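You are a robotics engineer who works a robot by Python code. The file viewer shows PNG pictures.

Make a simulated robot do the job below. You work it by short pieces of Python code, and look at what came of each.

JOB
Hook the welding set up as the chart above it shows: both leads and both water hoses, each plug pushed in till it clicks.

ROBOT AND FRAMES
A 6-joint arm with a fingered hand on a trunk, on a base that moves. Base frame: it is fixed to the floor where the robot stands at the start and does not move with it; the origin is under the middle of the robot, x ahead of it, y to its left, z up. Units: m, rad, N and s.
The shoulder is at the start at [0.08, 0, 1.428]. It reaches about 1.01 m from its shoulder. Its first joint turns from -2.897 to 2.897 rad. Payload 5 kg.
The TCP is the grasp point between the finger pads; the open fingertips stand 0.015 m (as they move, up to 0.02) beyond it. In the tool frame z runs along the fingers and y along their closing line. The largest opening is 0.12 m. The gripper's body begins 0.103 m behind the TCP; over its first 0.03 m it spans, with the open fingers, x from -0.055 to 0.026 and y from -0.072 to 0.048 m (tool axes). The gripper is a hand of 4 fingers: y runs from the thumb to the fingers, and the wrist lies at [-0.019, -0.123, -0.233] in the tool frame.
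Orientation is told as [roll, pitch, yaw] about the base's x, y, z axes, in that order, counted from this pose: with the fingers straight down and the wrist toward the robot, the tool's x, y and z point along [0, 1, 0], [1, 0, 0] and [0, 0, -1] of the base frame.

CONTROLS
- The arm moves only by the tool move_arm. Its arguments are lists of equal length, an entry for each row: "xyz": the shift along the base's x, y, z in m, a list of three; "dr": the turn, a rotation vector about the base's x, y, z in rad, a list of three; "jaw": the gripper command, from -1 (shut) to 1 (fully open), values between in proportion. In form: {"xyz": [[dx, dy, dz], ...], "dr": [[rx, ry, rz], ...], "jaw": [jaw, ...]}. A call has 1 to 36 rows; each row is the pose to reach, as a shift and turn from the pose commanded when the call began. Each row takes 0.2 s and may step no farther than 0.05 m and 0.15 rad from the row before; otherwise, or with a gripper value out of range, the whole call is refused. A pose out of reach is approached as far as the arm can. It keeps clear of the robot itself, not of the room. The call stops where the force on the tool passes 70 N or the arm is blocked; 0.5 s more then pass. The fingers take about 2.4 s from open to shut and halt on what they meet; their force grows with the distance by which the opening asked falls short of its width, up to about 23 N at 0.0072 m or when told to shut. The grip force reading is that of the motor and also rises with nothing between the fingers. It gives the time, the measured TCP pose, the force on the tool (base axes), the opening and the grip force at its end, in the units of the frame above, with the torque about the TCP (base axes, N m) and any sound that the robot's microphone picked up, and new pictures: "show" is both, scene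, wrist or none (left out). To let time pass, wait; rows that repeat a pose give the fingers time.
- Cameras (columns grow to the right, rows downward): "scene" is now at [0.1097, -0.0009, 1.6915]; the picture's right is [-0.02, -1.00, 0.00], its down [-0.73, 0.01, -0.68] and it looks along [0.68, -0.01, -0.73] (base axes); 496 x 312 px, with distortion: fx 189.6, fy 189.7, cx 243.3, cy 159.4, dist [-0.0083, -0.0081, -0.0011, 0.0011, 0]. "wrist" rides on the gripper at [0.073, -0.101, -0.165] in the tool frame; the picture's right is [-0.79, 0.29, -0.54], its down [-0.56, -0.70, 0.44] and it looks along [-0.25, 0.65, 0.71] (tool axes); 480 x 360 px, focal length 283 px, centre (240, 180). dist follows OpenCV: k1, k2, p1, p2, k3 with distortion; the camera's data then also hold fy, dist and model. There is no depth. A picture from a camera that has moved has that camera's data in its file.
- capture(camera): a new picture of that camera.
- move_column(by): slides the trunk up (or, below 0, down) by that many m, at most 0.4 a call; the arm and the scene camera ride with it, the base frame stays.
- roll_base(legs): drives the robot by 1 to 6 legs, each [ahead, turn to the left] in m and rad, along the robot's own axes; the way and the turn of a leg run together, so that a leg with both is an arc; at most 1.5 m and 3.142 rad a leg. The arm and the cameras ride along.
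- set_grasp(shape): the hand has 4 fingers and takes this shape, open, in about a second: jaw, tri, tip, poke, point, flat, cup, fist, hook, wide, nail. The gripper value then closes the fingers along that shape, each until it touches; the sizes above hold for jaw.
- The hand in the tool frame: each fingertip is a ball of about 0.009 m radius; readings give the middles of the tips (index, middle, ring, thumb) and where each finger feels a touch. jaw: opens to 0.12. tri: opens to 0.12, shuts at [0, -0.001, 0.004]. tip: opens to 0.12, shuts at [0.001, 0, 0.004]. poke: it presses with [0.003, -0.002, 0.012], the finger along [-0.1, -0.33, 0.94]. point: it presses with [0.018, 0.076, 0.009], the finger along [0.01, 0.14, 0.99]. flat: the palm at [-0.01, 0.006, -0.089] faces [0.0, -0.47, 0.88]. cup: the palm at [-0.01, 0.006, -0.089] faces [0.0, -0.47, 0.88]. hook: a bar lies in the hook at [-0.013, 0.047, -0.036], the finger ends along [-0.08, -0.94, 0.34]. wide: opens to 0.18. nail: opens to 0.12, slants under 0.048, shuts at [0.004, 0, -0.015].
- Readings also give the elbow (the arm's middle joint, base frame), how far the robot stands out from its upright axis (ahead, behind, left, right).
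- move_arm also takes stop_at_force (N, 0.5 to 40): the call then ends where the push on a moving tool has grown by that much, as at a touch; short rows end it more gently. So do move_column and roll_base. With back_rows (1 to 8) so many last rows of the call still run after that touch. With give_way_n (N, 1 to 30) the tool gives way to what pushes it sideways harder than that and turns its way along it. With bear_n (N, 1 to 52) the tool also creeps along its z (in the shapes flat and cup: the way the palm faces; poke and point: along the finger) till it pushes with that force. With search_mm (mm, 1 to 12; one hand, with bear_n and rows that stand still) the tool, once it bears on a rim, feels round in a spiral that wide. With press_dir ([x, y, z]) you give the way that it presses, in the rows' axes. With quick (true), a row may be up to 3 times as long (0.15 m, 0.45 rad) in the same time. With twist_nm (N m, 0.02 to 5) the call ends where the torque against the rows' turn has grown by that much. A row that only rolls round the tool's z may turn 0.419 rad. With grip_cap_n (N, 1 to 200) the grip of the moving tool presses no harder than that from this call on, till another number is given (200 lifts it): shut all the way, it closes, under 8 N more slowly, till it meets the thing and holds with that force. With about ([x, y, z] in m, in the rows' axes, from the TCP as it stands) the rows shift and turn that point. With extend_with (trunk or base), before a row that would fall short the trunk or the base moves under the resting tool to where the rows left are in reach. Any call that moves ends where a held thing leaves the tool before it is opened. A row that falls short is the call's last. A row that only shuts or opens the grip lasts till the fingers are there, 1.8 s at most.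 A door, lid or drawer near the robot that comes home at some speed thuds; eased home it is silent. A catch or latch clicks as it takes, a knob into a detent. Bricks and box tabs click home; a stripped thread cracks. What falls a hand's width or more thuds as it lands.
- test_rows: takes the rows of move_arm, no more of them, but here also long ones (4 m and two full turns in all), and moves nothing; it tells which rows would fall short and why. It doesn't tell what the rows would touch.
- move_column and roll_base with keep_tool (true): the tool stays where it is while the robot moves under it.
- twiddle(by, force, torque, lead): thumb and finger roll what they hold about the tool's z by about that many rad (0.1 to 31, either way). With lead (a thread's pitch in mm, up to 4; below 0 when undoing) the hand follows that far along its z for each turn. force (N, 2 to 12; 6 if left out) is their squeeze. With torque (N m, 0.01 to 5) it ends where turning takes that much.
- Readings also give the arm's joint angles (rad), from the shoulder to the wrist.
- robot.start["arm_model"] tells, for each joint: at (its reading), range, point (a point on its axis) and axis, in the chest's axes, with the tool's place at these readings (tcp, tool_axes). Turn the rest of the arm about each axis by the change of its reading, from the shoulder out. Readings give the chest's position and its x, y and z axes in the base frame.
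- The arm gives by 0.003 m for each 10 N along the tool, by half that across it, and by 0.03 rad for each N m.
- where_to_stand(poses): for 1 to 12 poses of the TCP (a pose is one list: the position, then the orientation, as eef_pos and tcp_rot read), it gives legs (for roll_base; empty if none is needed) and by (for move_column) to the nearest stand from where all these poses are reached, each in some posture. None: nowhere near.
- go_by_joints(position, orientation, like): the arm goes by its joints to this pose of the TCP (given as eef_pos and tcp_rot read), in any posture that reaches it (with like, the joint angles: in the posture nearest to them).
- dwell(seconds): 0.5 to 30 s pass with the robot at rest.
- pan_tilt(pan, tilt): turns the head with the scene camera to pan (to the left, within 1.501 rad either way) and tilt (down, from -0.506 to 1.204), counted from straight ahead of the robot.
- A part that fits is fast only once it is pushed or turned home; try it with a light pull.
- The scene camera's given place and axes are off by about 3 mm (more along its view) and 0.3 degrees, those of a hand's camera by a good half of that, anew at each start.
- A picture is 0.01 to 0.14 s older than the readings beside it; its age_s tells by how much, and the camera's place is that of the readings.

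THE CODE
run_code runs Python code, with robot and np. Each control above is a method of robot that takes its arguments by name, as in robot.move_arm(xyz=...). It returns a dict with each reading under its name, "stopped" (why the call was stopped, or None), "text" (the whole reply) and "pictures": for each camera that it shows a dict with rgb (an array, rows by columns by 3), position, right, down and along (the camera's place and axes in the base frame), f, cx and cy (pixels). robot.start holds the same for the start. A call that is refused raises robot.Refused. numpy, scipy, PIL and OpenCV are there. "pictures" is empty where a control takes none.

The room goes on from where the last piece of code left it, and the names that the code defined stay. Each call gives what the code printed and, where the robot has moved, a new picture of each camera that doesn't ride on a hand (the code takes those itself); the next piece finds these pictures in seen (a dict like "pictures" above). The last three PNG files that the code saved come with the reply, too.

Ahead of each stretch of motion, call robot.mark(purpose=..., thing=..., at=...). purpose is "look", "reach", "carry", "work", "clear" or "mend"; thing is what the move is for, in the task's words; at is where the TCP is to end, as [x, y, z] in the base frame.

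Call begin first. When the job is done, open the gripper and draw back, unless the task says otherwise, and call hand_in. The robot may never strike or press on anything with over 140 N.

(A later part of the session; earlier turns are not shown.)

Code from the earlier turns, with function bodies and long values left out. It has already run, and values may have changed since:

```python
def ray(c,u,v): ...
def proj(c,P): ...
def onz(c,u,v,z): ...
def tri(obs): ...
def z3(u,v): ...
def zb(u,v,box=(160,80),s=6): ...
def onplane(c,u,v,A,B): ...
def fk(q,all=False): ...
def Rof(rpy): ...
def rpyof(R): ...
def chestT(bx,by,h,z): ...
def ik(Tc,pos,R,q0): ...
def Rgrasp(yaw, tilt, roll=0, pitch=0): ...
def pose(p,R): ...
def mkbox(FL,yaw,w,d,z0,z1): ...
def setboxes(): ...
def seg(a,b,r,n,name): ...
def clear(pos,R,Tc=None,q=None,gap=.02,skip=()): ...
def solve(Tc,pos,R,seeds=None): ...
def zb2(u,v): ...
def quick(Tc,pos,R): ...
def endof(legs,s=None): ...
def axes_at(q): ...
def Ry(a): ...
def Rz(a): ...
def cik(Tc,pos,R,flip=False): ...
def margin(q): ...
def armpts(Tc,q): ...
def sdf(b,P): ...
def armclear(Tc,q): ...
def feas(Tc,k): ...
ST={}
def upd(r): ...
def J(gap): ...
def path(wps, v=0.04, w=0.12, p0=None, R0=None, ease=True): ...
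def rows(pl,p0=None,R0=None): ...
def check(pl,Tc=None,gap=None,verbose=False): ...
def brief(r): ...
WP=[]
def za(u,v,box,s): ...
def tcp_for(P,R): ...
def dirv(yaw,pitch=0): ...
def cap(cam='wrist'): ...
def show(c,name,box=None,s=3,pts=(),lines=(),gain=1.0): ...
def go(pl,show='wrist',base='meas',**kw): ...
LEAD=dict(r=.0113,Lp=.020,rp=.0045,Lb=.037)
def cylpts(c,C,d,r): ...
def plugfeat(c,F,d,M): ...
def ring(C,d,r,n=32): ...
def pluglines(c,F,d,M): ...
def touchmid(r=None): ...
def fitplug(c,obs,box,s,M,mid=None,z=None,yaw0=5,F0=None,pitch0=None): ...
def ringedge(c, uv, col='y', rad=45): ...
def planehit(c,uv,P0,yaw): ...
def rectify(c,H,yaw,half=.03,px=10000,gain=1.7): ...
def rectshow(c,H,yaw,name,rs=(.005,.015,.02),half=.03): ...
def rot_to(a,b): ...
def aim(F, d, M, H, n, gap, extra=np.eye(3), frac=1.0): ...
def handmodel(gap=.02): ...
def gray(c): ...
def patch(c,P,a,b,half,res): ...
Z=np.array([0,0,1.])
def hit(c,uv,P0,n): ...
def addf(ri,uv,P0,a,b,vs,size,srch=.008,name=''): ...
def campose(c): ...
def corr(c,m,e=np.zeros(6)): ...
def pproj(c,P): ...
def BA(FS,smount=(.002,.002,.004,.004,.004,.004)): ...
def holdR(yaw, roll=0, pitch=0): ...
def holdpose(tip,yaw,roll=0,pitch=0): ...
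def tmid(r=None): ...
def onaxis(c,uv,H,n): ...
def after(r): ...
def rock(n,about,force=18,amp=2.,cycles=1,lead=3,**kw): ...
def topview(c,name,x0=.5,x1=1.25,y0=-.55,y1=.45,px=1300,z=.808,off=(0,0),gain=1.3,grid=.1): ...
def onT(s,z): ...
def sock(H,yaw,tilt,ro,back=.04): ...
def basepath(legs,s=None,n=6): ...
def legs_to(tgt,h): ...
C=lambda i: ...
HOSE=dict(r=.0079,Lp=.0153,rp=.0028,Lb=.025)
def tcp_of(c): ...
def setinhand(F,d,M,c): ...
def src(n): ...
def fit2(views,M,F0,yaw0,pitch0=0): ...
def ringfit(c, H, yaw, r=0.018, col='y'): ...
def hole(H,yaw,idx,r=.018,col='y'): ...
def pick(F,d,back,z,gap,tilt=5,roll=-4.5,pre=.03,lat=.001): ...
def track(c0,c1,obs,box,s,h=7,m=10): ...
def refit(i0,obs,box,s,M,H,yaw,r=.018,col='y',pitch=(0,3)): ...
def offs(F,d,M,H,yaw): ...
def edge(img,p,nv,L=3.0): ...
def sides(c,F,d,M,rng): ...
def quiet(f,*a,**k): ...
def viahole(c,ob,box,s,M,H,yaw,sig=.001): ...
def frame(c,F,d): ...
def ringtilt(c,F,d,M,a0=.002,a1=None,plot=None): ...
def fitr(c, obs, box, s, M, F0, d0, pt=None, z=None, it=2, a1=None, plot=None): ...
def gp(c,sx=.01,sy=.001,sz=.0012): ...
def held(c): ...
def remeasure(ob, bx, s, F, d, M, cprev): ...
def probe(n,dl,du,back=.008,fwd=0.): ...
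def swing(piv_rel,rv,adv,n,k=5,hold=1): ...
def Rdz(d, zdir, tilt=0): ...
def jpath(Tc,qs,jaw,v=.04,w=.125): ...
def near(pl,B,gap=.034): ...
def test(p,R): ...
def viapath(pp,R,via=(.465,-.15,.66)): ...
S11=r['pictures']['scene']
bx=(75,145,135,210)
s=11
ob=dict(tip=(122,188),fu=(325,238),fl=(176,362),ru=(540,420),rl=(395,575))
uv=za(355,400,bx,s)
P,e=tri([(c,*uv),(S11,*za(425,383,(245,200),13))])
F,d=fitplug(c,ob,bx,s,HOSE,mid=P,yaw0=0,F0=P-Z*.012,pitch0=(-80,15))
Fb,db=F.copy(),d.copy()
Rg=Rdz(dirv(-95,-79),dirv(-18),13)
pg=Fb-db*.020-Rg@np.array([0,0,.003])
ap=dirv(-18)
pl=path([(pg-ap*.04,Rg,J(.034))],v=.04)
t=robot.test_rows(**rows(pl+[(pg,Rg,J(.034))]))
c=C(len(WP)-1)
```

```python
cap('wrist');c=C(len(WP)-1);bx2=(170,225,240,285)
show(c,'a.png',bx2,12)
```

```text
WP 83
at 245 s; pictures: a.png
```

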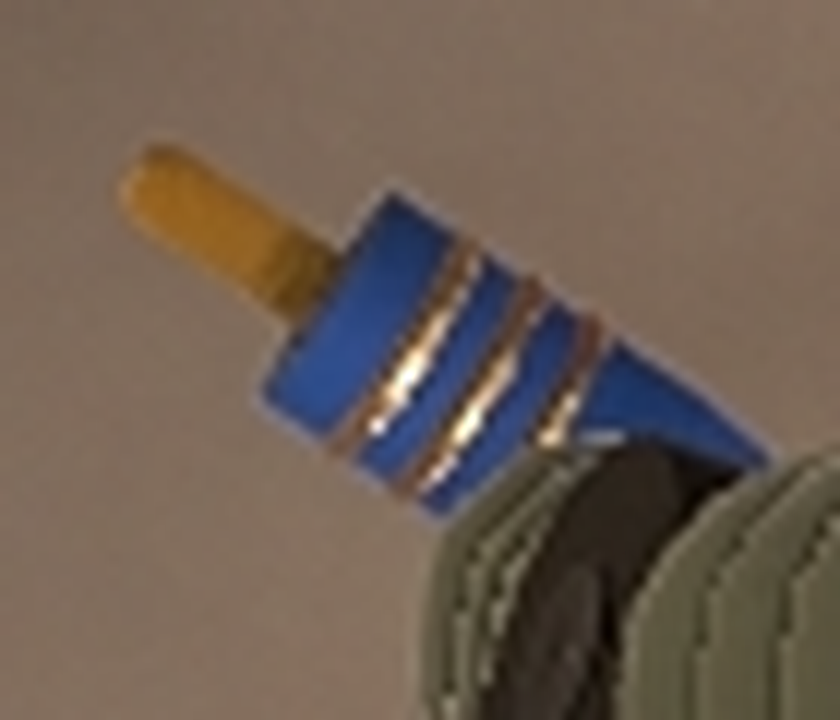

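```python
ob2=dict(tip=(130,165),fu=(392,188),fl=(260,397))
F,d=fit2([(C(81),ob,bx,11),(c,ob2,bx2,12)],HOSE,Fb,-100,-85)
show(c,'a.png',bx2,12,lines=pluglines(c,F,d,HOSE))
show(C(81),'b.png',bx,11,lines=pluglines(C(81),F,d,HOSE))
print(ST['R'].T@(F-ST['p']),ST['R'].T@d, ST['r']['fingertips'])
```

```text
F [ 0.5412 -0.0748  0.4458] yaw -54.0 pitch -86.5 sd [ 0.0007  0.0002  0.0002 25.0887  0.9345] res [ 0.7 -0.5  0.3 -1.2 -0.2  0.7  0.8  1.2  0.1 -1.7  0.8  1.  -0.5  0.3 -1.6  0.4]
[ 0.0115 -0.002   0.0384] [0.9615 0.1557 0.2265] [[0.011, 0.026, 0.0049], [-0.011, 0.0256, 0.0039], [-0.0325, -0.0085, -0.0656], [0.0, -0.0274, 0.0033]]
at 245 s; pictures: a.png, b.png
```

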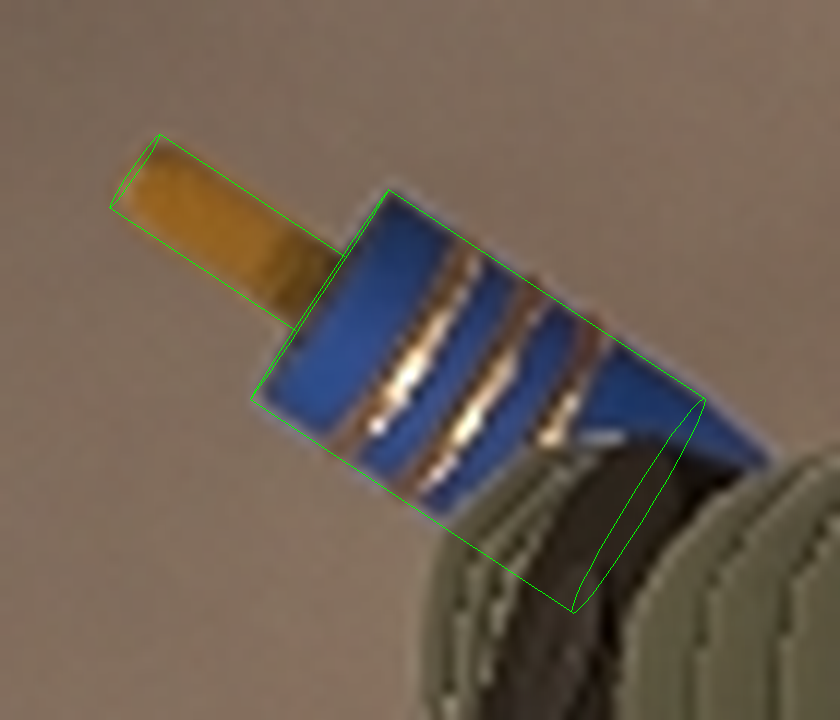

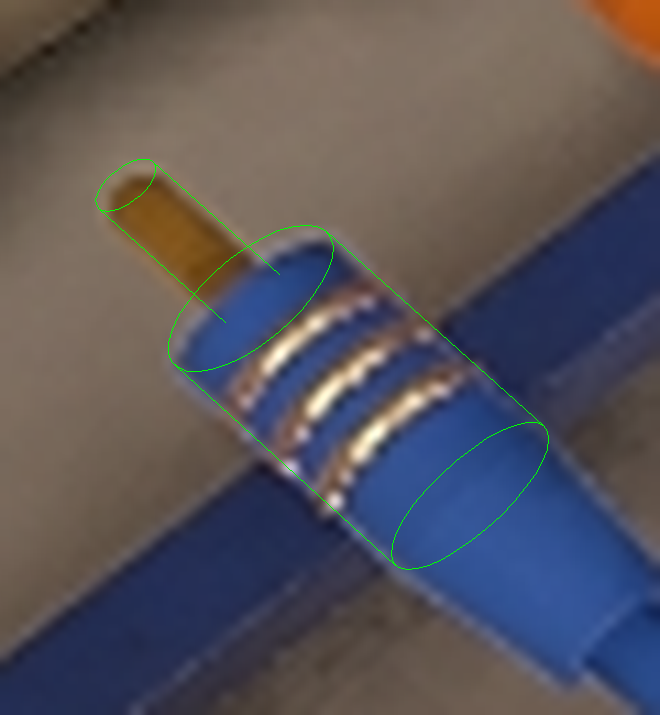

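```python
Fb,db=F.copy(),d.copy()
pg=Fb-db*.020-Rg@np.array([0,0,.003])
pl=path([(pg,Rg,J(.03))],v=.02)+[(pg,Rg,J(.024)),(pg,Rg,-1)];check(pl)
robot.mark(purpose='reach',thing='blue hose plug',at=[float(x) for x in pg])
r=go(pl,grip_cap_n=200);print(r['touch'],r['fingertips'])
c=C(len(WP)-1);show(c,'a.png',(180,170,280,260),9,lines=pluglines(c,Fb,db,HOSE))
```

```text
rows 4 joint margin 0.55 at 0 clear (0.254, 'palm', 'table') at 1 max dq 0.04 end q [-0.03  0.08  0.    0.72  1.35 -1.43  2.33]
{'stopped': None, 'time': 247.8, 'eef_pos': [0.5376, -0.0734, 0.4662], 'force': [-0.5, 0.7, 0.2], 'mean force': [0.02, 0.05, 0.06], 'torque': [0.0, 0.04, 0.0], 'finger_gap': 0.0092, 'grasp_force': 23.4, 'touch': [[0.0112, 0.0057, 0.0064], [-0.0098, 0.0049, 0.005], None, [0.0, -0.0097, 0.004]], "joints allow a turn about the tool's z of": [0.175, -1.222]}
tips [0.0109, 0.0131, 0.0049] [-0.0002, -0.018, 0.004] q [-0.026, 0.082, 0.0, 0.709, 1.346, -1.433, 2.33]
err [-0.0001 -0.0006 -0.0001] [ 0.2425 -0.0288  0.1265]
WP 84
[[0.0112, 0.0057, 0.0064], [-0.0098, 0.0049, 0.005], None, [0.0, -0.0097, 0.004]] [[0.0109, 0.0131, 0.0049], [-0.0115, 0.0115, 0.0048], [-0.0325, -0.0085, -0.0656], [-0.0002, -0.018, 0.004]]
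at 248 s; pictures: scene, w.png, a.png
```

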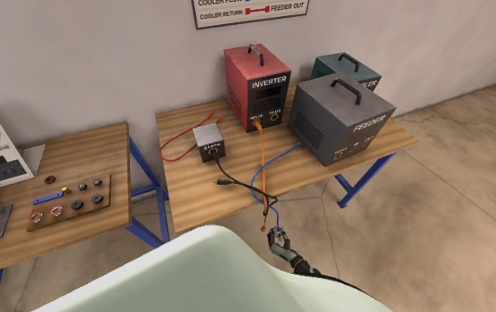

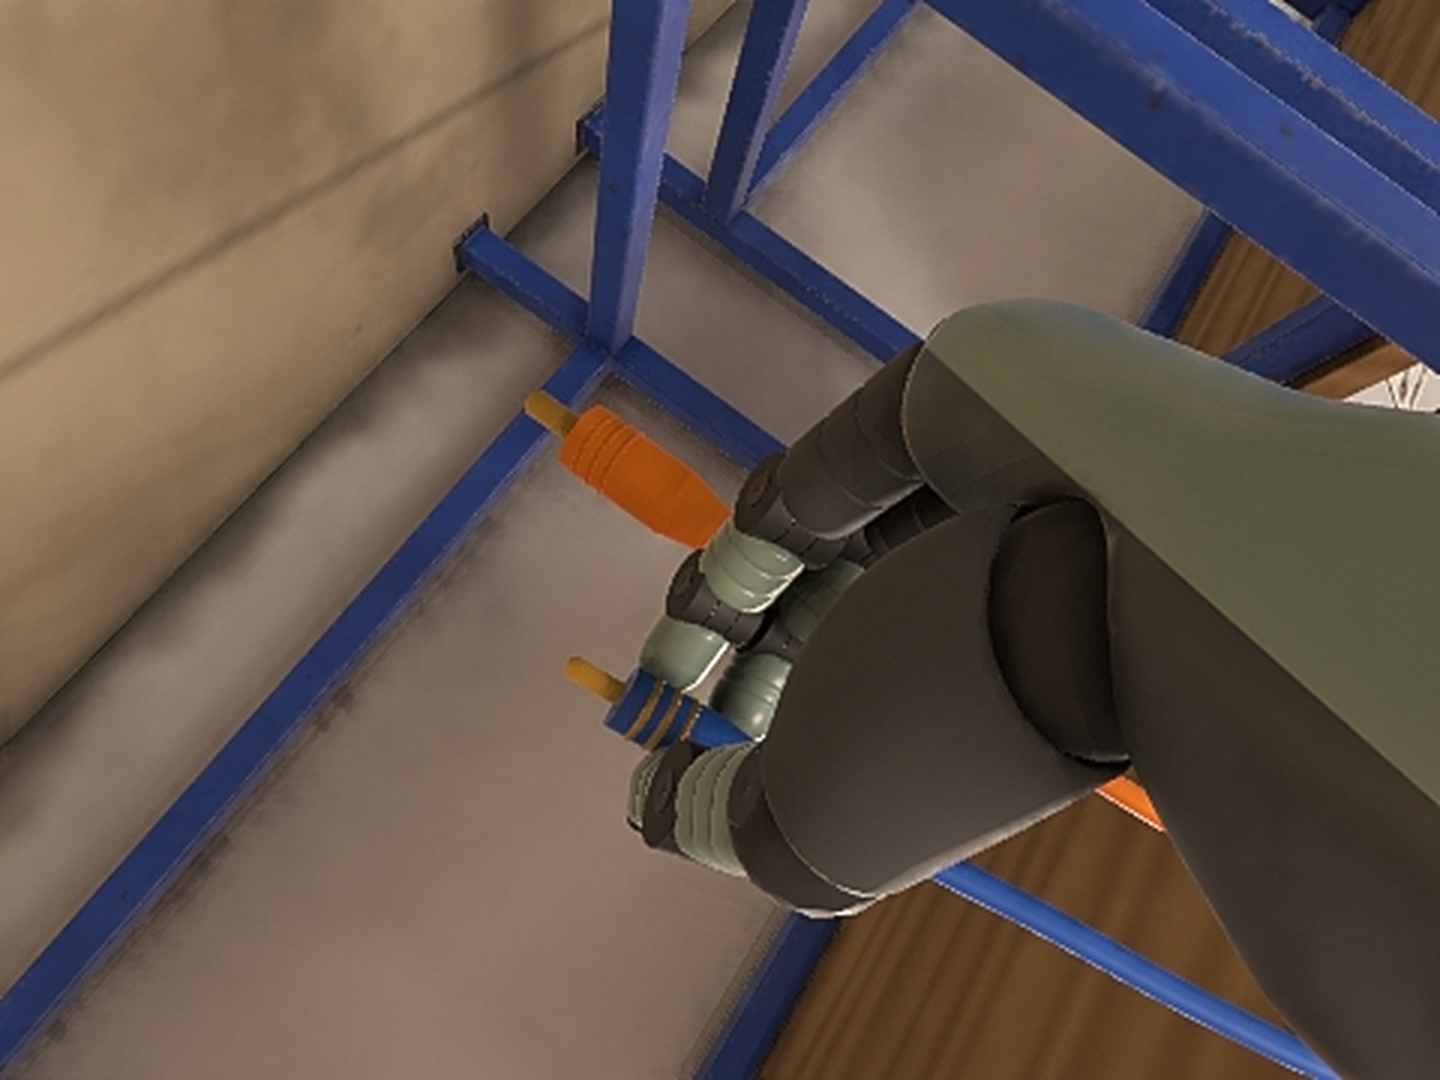

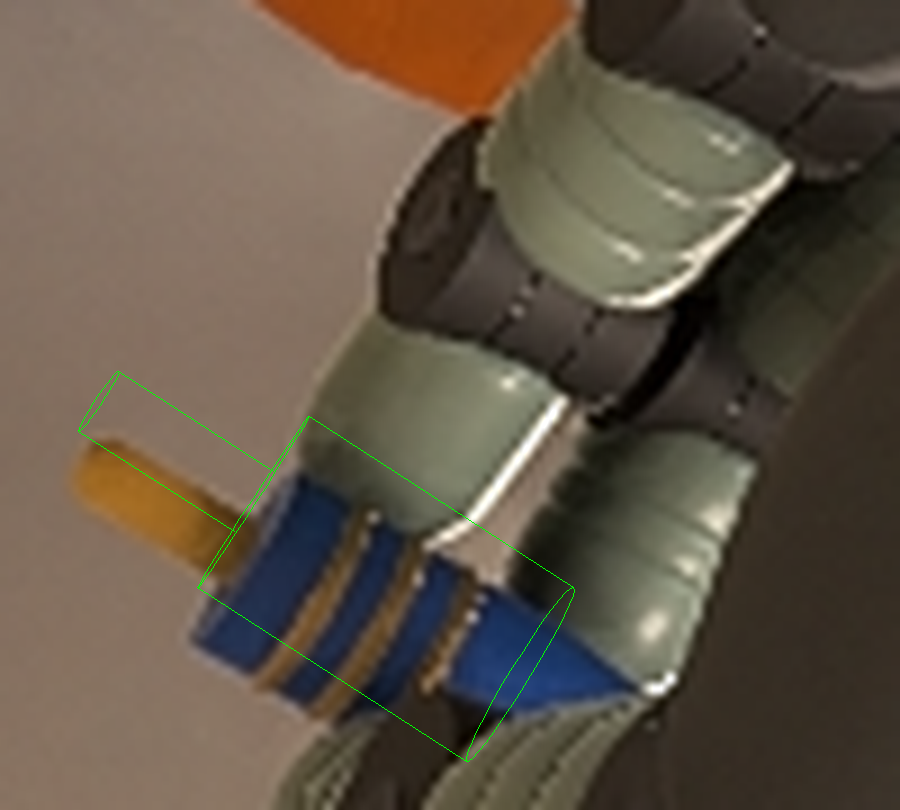

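```python
bxh=(180,170,280,260);obh=dict(tip=(78,455),fu=(297,472),fl=(190,640))
t=ST['r']['touch'];GP=(np.mean([t[0],t[1]],0)+np.array(t[3]))/2;print(GP)
c=C(84)
F,d=fitr(c,obh,bxh,9,HOSE,Fb,db,pt=gp(c),it=2)
setinhand(F,d,HOSE,c);show(c,'a.png',bxh,9,lines=pluglines(c,F,d,HOSE))
print({k:v for k,v in ST['r'].items() if k not in('pictures','text')})
HF=np.array([.955,-.605,.858]);HR=np.array([.961,-.70,.858]);YC=3.5
for s in (.2,.3,.4,.5):
    for cz in (1.35,1.42,1.5):
        Tc=onT(s,cz);o=[]
        for roll in (20,30,45):
            p_,R_=holdpose(HF+dirv(YC)*.014,YC,roll);q=cik(Tc,p_,R_);o.append((round(margin(q),2),clear(p_,R_,Tc,q)[0]))
        print(s,cz,o)
```

```text
[ 0.0004 -0.0022  0.0049]
rings 0.0 6.5 0.66 | rings 0.0 0.0 0.65 | F [ 0.5425 -0.0783  0.4474] yaw -127.4 pitch -81.4 res [ 0.9  0.7 -0.6 -1.6 -0.   0.3  0.   1.6 -1.   0. ]
in hand F [ 0.0216 -0.0029  0.0088] d [0.9904 0.0426 0.1312] tilt 7.5 skew -2.4
{'stopped': None, 'time': 247.8, 'eef_pos': [0.5376, -0.0734, 0.4662], 'tcp_rot': [-1.386, 0.183, 1.259], 'force': [-0.5, 0.7, 0.2], 'mean force': [0.02, 0.05, 0.06], 'torque': [0.0, 0.04, 0.0], 'finger_gap': 0.0092, 'grasp_force': 23.4, 'shape': 'tri', 'fingertips': [[0.0109, 0.0131, 0.0049], [-0.0115, 0.0115, 0.0048], [-0.0325, -0.0085, -0.0656], [-0.0002, -0.018, 0.004]], 'touch': [[0.0112, 0.0057, 0.0064], [-0.0098, 0.0049, 0.005], None, [0.0, -0.0097, 0.004]], 'joint angles': [-0.026, 0.082, 0.0, 0.709, 1.346, -1.433, 2.33], 'elbow': [0.2342, 0.0966, 0.8196], "joints allow a turn about the tool's z of": [0.175, -1.222], 'trunk travel left (down, up)': [-0.499, 0.341], 'robot x, y, heading': [0.1972, 0.244, -1.349], 'stands out': [0.424, 0.296, 0.338, 0.338], 'chest position': [0.2003, 0.2464, 1.2188], 'chest axes': [[0.224, -0.9746, 0.0],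 [0.9746, 0.224, 0.0], [0.0, 0.0, 1.0]], 'head pan, tilt': [1.049, 0.899]}
0.2 1.35 [(0.46, (-0.01, 'fore', 'feed')), (0.44, (-0.001, 'index', 'cool')), (0.39, (-0.001, 'index', 'cool'))]
0.2 1.42 [(0.66, (-0.001, 'index', 'cool')), (0.65, (-0.001, 'index', 'cool')), (-9, (-0.001, 'index', 'cool'))]
0.2 1.5 [(0.43, (-0.001, 'index', 'cool')), (-9, (-0.001, 'index', 'cool')), (-9, (-0.001, 'index', 'cool'))]
0.3 1.35 [(0.3, (-0.032, 'fore', 'feed')), (0.26, (-0.027, 'fore', 'feed')), (0.24, (-0.001, 'fore', 'feed'))]
0.3 1.42 [(0.48, (-0.001, 'index', 'cool')), (0.45, (-0.001, 'index', 'cool')), (0.44, (-0.001, 'index', 'cool'))]
0.3 1.5 [(0.72, (-0.001, 'index', 'cool')), (0.7, (-0.001, 'index', 'cool')), (0.38, (-0.001, 'index', 'cool'))]
0.4 1.35 [(0.19, (-0.04, 'fore', 'feed')), (0.15, (-0.018, 'fore', 'feed')), (0.13, (-0.001, 'index', 'cool'))]
0.4 1.42 [(0.37, (-0.011, 'fore', 'feed')), (0.34, (-0.001, 'index', 'cool')), (0.31, (-0.001, 'index', 'cool'))]
0.4 1.5 [(0.59, (-0.001, 'index', 'cool')), (0.57, (-0.001, 'index', 'cool')), (0.55, (-0.001, 'index', 'cool'))]
0.5 1.35 [(0.1, (-0.012, 'fore', 'feed')), (0.08, (-0.001, 'index', 'cool')), (0.07, (-0.001, 'index', 'cool'))]
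0.5 1.42 [(0.28, (-0.001, 'index', 'cool')), (0.27, (-0.001, 'index', 'cool')), (0.26, (-0.001, 'index', 'cool'))]
0.5 1.5 [(0.5, (-0.001, 'index', 'cool')), (0.49, (-0.001, 'index', 'cool')), (0.49, (-0.001, 'index', 'cool'))]
at 248 s; pictures: a.png
```

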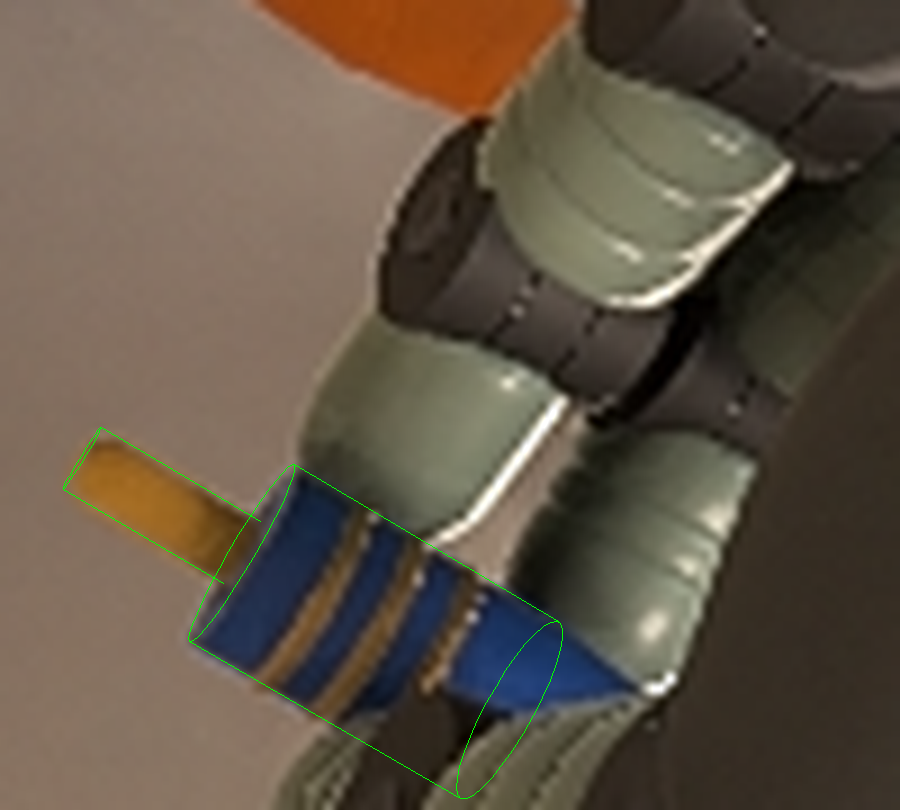

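```python
R1=holdR(-90,90,-42);R2=holdR(-88,65,-5)
plA=path([((.515,-.20,.53),R1,-1),((.505,-.27,.64),R2,-1)],v=.035,w=.11);check(plA)
print([cik(ST['Tc'],p_,R_).round(2) for p_,R_,_ in plA[::3]])
print(robot.test_rows(**rows(plA))['text'])
# after column +0.27 and roll 0.6
hd=np.array([np.cos(-1.349),np.sin(-1.349),0])
for ds in (0,.1,.2,.3,.4,.5,.6):
    Tc=ST['Tc'].copy();Tc[:3,3]+=hd*ds+Z*.27;p_=plA[-1][0]+hd*ds+Z*.27
    print(ds,p_,clear(p_,R2,Tc,cik(Tc,p_,R2)))
p3,R3=holdpose(HF-dirv(YC)*.05,YC,30)
plD=path([((.72,-.76,.92),holdR(-35,45,0),-1),((.80,-.66,.89),holdR(0,32,0),-1),(p3,R3,-1)],p0=p_,R0=R2);check(plD,Tc)
print(Tc[:3,3])
```

```text
rows 16 joint margin 0.43 at 15 clear (0.165, 'curl', 'table') at 15 max dq 0.11 end q [-0.08  0.12  0.    1.66  0.45 -1.58  1.99]
[array([-0.02,  0.09,  0.  ,  0.71,  1.32, -1.44,  2.31]), array([ 0.03,  0.16,  0.  ,  0.79,  1.16, -1.48,  2.16]), array([ 0.06,  0.19,  0.  ,  0.92,  1.02, -1.51,  2.01]), array([ 0.03,  0.16,  0.  ,  1.19,  0.84, -1.52,  2.  ]), array([-0.03,  0.13,  0.  ,  1.47,  0.62, -1.55,  2.01]), array([-0.08,  0.12,  0.  ,  1.66,  0.45, -1.58,  1.99])]
every row is in reach
fingertips at the last pose, as now bent (base frame): [[0.503, -0.281, 0.628], [0.505, -0.26, 0.627], [0.449, -0.233, 0.677], [0.514, -0.271, 0.655]]
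0 [ 0.505 -0.27   0.91 ] [(0.12, 'thumb', 'feed'), (0.166, 'knuck', 'table')]
0.1 [ 0.527  -0.3676  0.91  ] [(0.109, 'thumb', 'feed'), (0.154, 'knuck', 'table')]
0.2 [ 0.549  -0.4651  0.91  ] [(0.102, 'thumb', 'feed'), (0.142, 'knuck', 'table')]
0.3 [ 0.571  -0.5627  0.91  ] [(0.097, 'thumb', 'feed'), (0.131, 'knuck', 'table')]
0.4 [ 0.593  -0.6602  0.91  ] [(0.12, 'knuck', 'table'), (0.142, 'middle', 'feed')]
0.5 [ 0.615  -0.7578  0.91  ] [(0.11, 'knuck', 'table'), (0.215, 'curl', 'feed')]
0.6 [ 0.637  -0.8553  0.91  ] [(0.1, 'knuck', 'table'), (0.233, 'fore', 'feed')]
rows 18 joint margin 0.22 at 9 clear (0.03, 'fore', 'feed') at 17 max dq 0.09 end q [-0.92  0.33  0.    1.37 -0.05 -1.52  1.12]
[ 0.3323 -0.3389  1.4888]
at 248 s; pictures: scene
```

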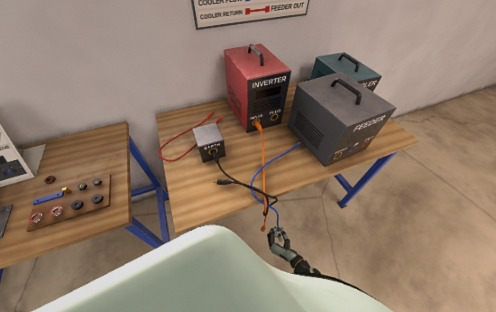

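```python
robot.mark(purpose='carry',thing='blue hose plug',at=[.505,-.27,.91])
r=go(plA,show='none');print(r['touch'])
r=robot.move_column(by=.27);after(r);print(r['touch'])
S12=cap('scene');show(S12,'a.png',(150,60,420,260),4)
cap('wrist');show(C(len(WP)-1),'b.png',None,2)
```

```text
{'stopped': None, 'time': 251.6, 'eef_pos': [0.5055, -0.271, 0.6404], 'force': [0.4, -0.5, -1.2], 'torque': [-0.02, -0.03, -0.01], 'finger_gap': 0.0075, 'grasp_force': 23.1, 'touch': [[0.0106, 0.0061, 0.0067], [-0.0096, 0.0055, 0.0042], None, [0.0002, -0.0095, 0.0035]], "joints allow a turn about the tool's z of": [1.571, -1.396]}
tips [0.0109, 0.0117, 0.0047] [0.0003, -0.0164, 0.0036] q [-0.082, 0.119, 0.0, 1.658, 0.449, -1.576, 1.993]
err [ 0.0005 -0.001   0.0004] [-0.0236 -0.0928 -0.0981]
[[0.0106, 0.0061, 0.0067], [-0.0096, 0.0055, 0.0042], None, [0.0002, -0.0095, 0.0035]]

{'stopped': None, 'time': 255.3, 'eef_pos': [0.5052, -0.2705, 0.9105], 'force': [-0.8, -0.7, -0.1], 'torque': [-0.05, -0.06, -0.03], 'finger_gap': 0.008, 'grasp_force': 22.6, 'touch': [[0.0096, 0.0056, 0.0053], [-0.0122, 0.0069, 0.004], None, [-0.0009, -0.0084, 0.0044]]}
tips [0.0109, 0.0117, 0.0047] [-0.0006, -0.0148, 0.0029] q [-0.08, 0.119, 0.0, 1.663, 0.45, -1.581, 1.993]
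[[0.0096, 0.0056, 0.0053], [-0.0122, 0.0069, 0.004], None, [-0.0009, -0.0084, 0.0044]]
WP 85
at 256 s; pictures: scene, a.png, b.png
```

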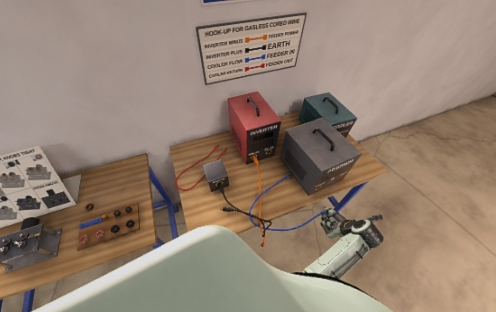

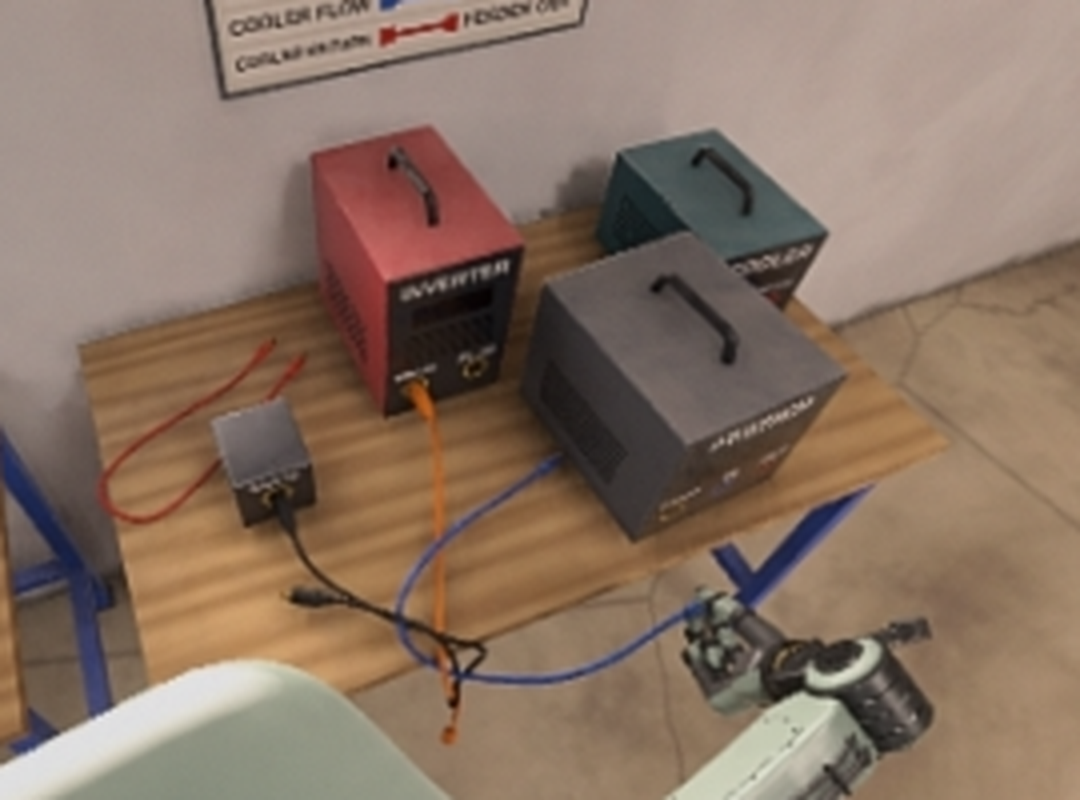

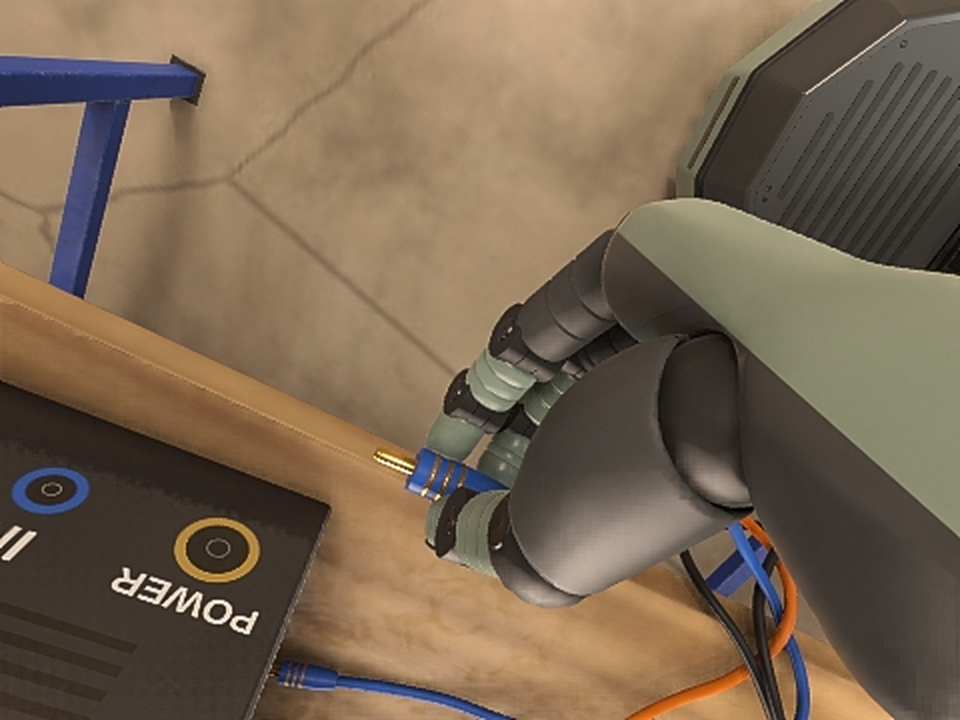

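```python
robot.mark(purpose='work',thing='blue hose, drawn out of the tangle',at=[.637,-.855,.91])
r=robot.roll_base(legs=[[.25,0]],stop_at_force=6);after(r);print(r['touch'])
S12=cap('scene');show(S12,'a.png',(100,80,370,280),4)
cap('wrist');show(C(len(WP)-1),'b.png',None,2)
```

```text
{'stopped': None, 'time': 261.4, 'eef_pos': [0.559, -0.5143, 0.9103], 'force': [0.4, 2.5, -0.8], 'torque': [-0.04, 0.01, -0.03], 'finger_gap': 0.0069, 'grasp_force': 22.9, 'touch': [[0.0099, 0.0063, 0.0072], [-0.0121, 0.0071, 0.0041], None, [-0.0005, -0.0087, 0.0035]]}
tips [0.0109, 0.0117, 0.0047] [-0.0013, -0.0152, 0.0042] q [-0.082, 0.117, 0.0, 1.665, 0.45, -1.581, 1.997]
[[0.0099, 0.0063, 0.0072], [-0.0121, 0.0071, 0.0041], None, [-0.0005, -0.0087, 0.0035]]
WP 86
at 263 s; pictures: scene, a.png, b.png
```

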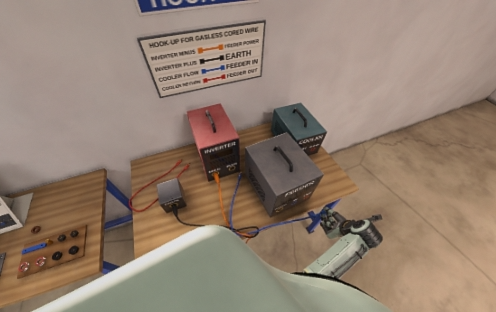

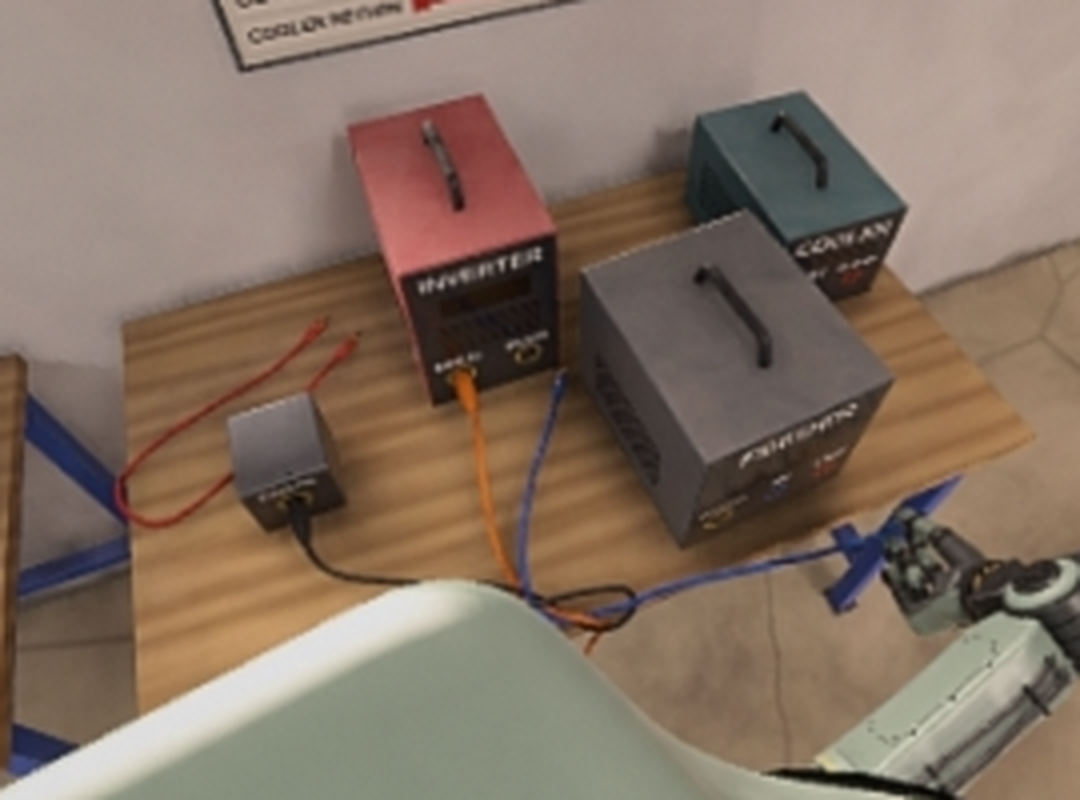

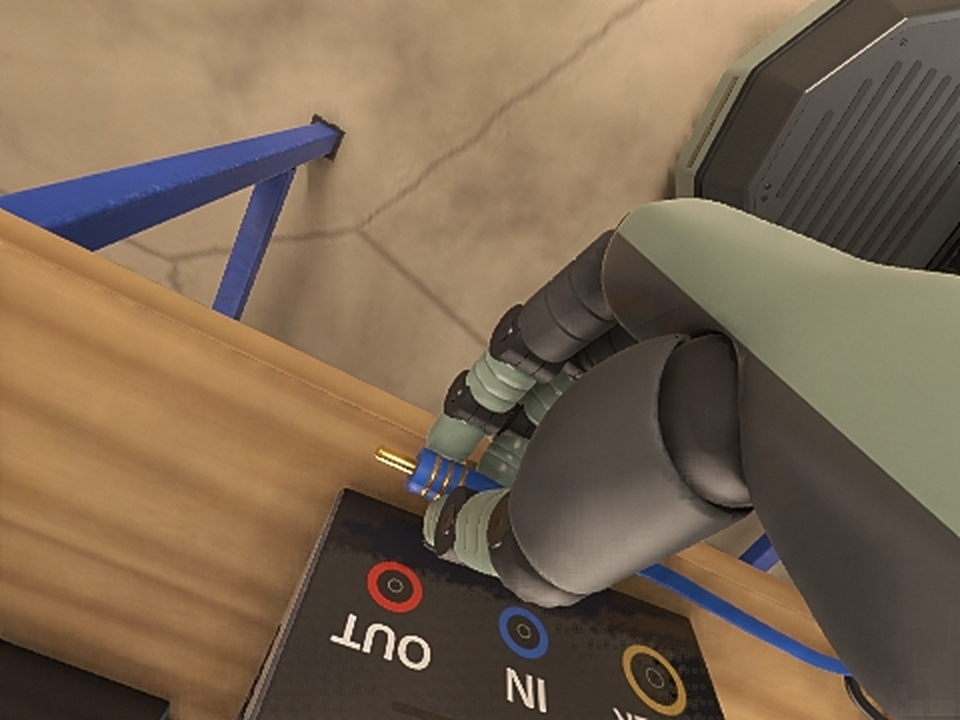

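```python
ims=[cap('scene') for _ in range(4)];S12=dict(ims[0]);S12['rgb']=np.mean([i['rgb'] for i in ims],0).astype(np.uint8)
show(S12,'a.png',(200,195,290,255),13,gain=1.2)
show(C(86),'b.png',(380,280,480,360),8,gain=1.3)
print(onz(S12,*za(525,590,(100,80),4),.81),onz(S12,*za(562,372,(100,80),4),.81))
```

```text
[ 0.6565 -0.0836  0.81  ] [ 0.9538 -0.2192  0.81  ]
at 264 s; pictures: a.png, b.png
```

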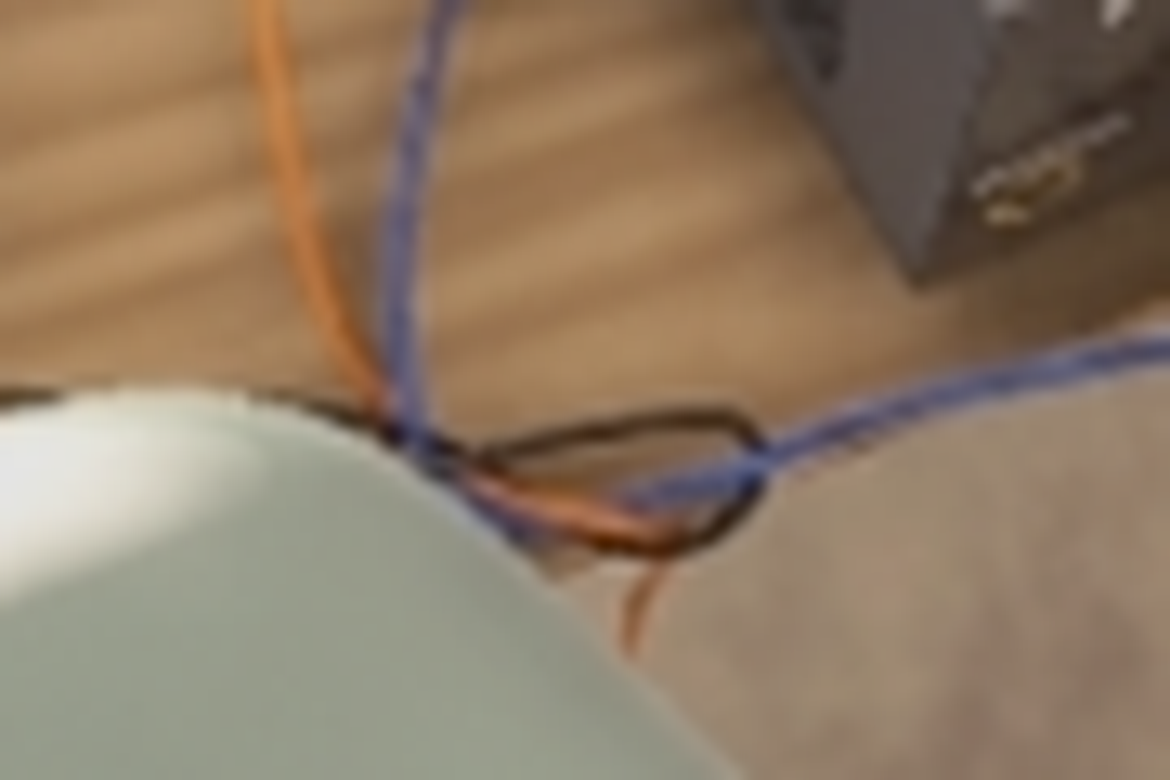

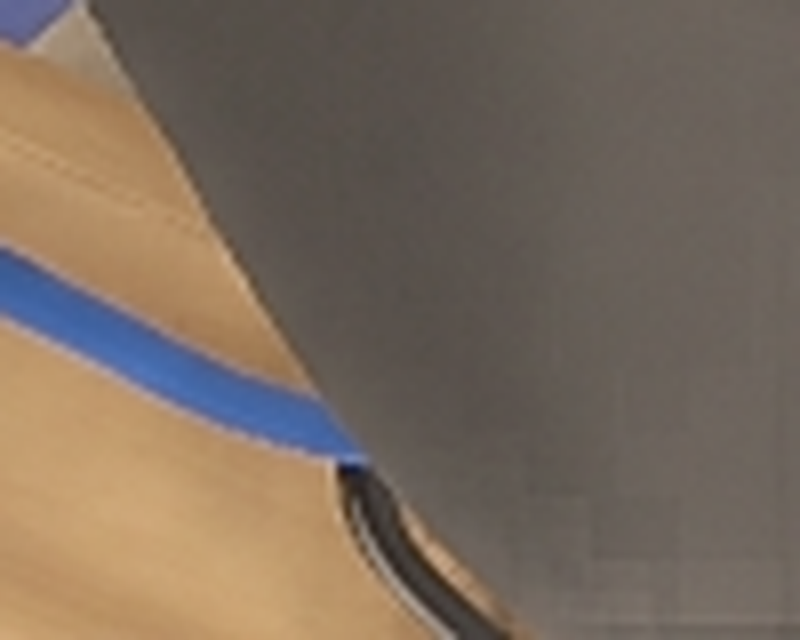

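```python
r=robot.roll_base(legs=[[.18,0]],stop_at_force=5);after(r);print(r['touch'],r.get('heard'))
S12=cap('scene');show(S12,'a.png',(100,80,370,280),4)
cap('wrist');show(C(len(WP)-1),'b.png',None,2)
```

```text
stopped in leg 1: the force on the tool changed by as much as was asked; the commanded pose now lies on the row's line, as far along as the tool got
{'stopped': "stopped in leg 1: the force on the tool changed by as much as was asked; the commanded pose now lies on the row's line, as far along as the tool got", 'time': 267.9, 'eef_pos': [0.5774, -0.5866, 0.9109], 'force': [0.0, 3.9, -1.9], 'torque': [-0.04, -0.01, -0.04], 'finger_gap': 0.0072, 'grasp_force': 23.5, 'touch': [[0.0101, 0.0054, 0.0065], [-0.0111, 0.007, 0.004], None, [-0.0003, -0.0093, 0.0032]], 'stopped in leg 1': "the force on the tool changed by as much as was asked; the commanded pose now lies on the row's line, as far along as the tool got"}
tips [0.0104, 0.0116, 0.0049] [-0.0007, -0.0163, 0.004] q [-0.086, 0.108, 0.0, 1.67, 0.449, -1.578, 1.998]
[[0.0101, 0.0054, 0.0065], [-0.0111, 0.007, 0.004], None, [-0.0003, -0.0093, 0.0032]] None
WP 87
at 269 s; pictures: scene, a.png, b.png
```

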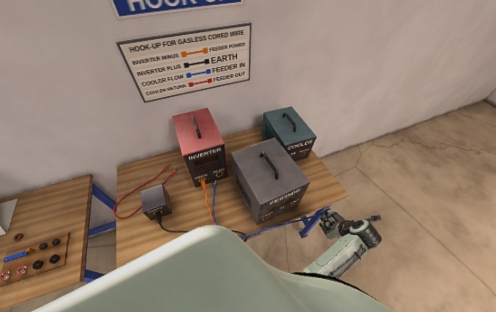

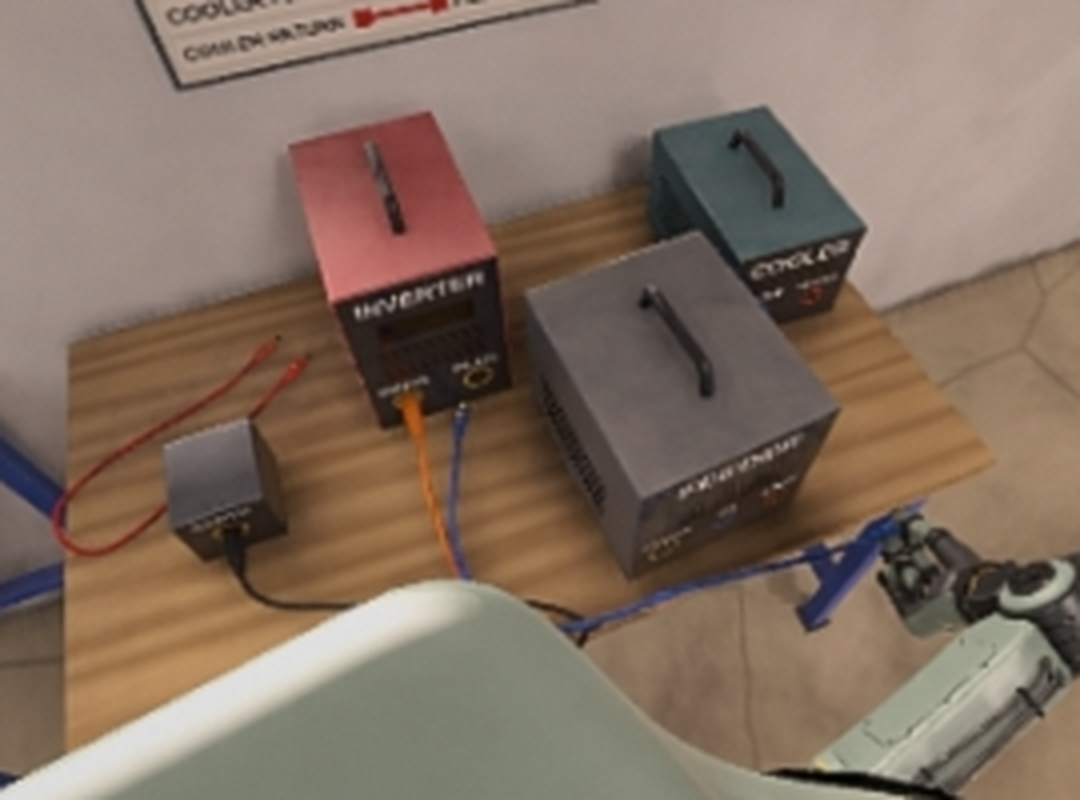

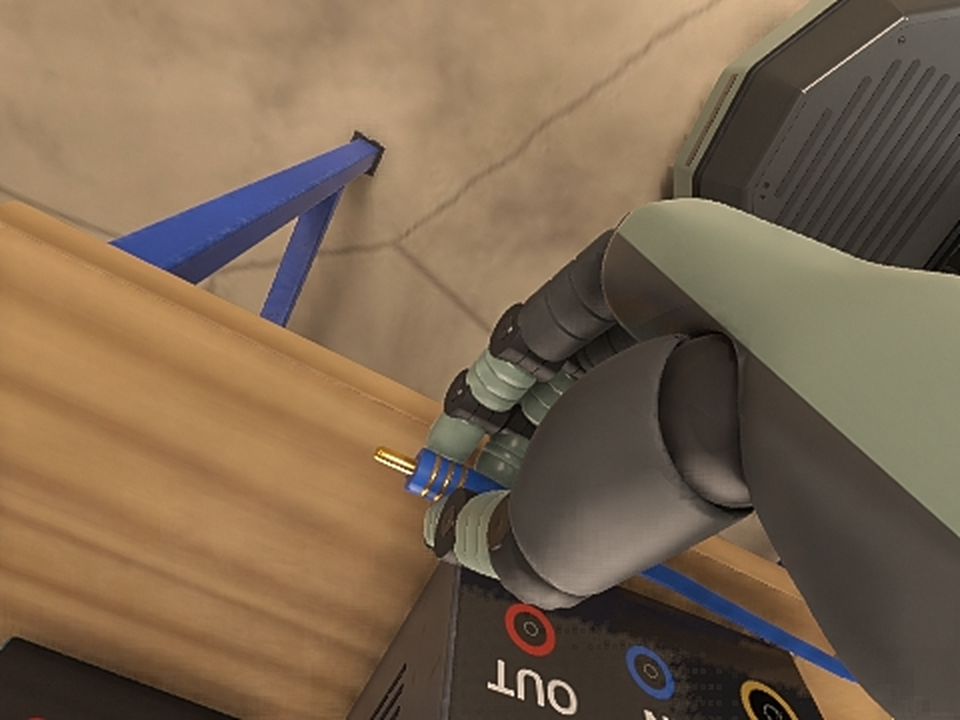

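```python
r=robot.roll_base(legs=[[.15,0]],stop_at_force=6);after(r);print(r['touch'],r.get('heard'),r['robot x, y, heading'])
S12=cap('scene');show(S12,'a.png',(100,80,370,280),4)
cap('wrist');show(C(len(WP)-1),'b.png',None,2)
```

```text
{'stopped': None, 'time': 272.9, 'eef_pos': [0.6099, -0.7341, 0.9091], 'force': [0.2, 4.9, -0.9], 'torque': [-0.03, -0.01, -0.01], 'finger_gap': 0.0078, 'grasp_force': 22.9, 'touch': [[0.01, 0.0057, 0.0066], [-0.0113, 0.0073, 0.0037], None, [0.0002, -0.009, 0.0038]]}
tips [0.0109, 0.0117, 0.0057] [-0.0007, -0.0163, 0.004] q [-0.086, 0.106, 0.0, 1.67, 0.449, -1.58, 1.997]
[[0.01, 0.0057, 0.0066], [-0.0113, 0.0073, 0.0037], None, [0.0002, -0.009, 0.0038]] None [0.3055, -0.2201, -1.348]
WP 88
at 274 s; pictures: scene, a.png, b.png
```

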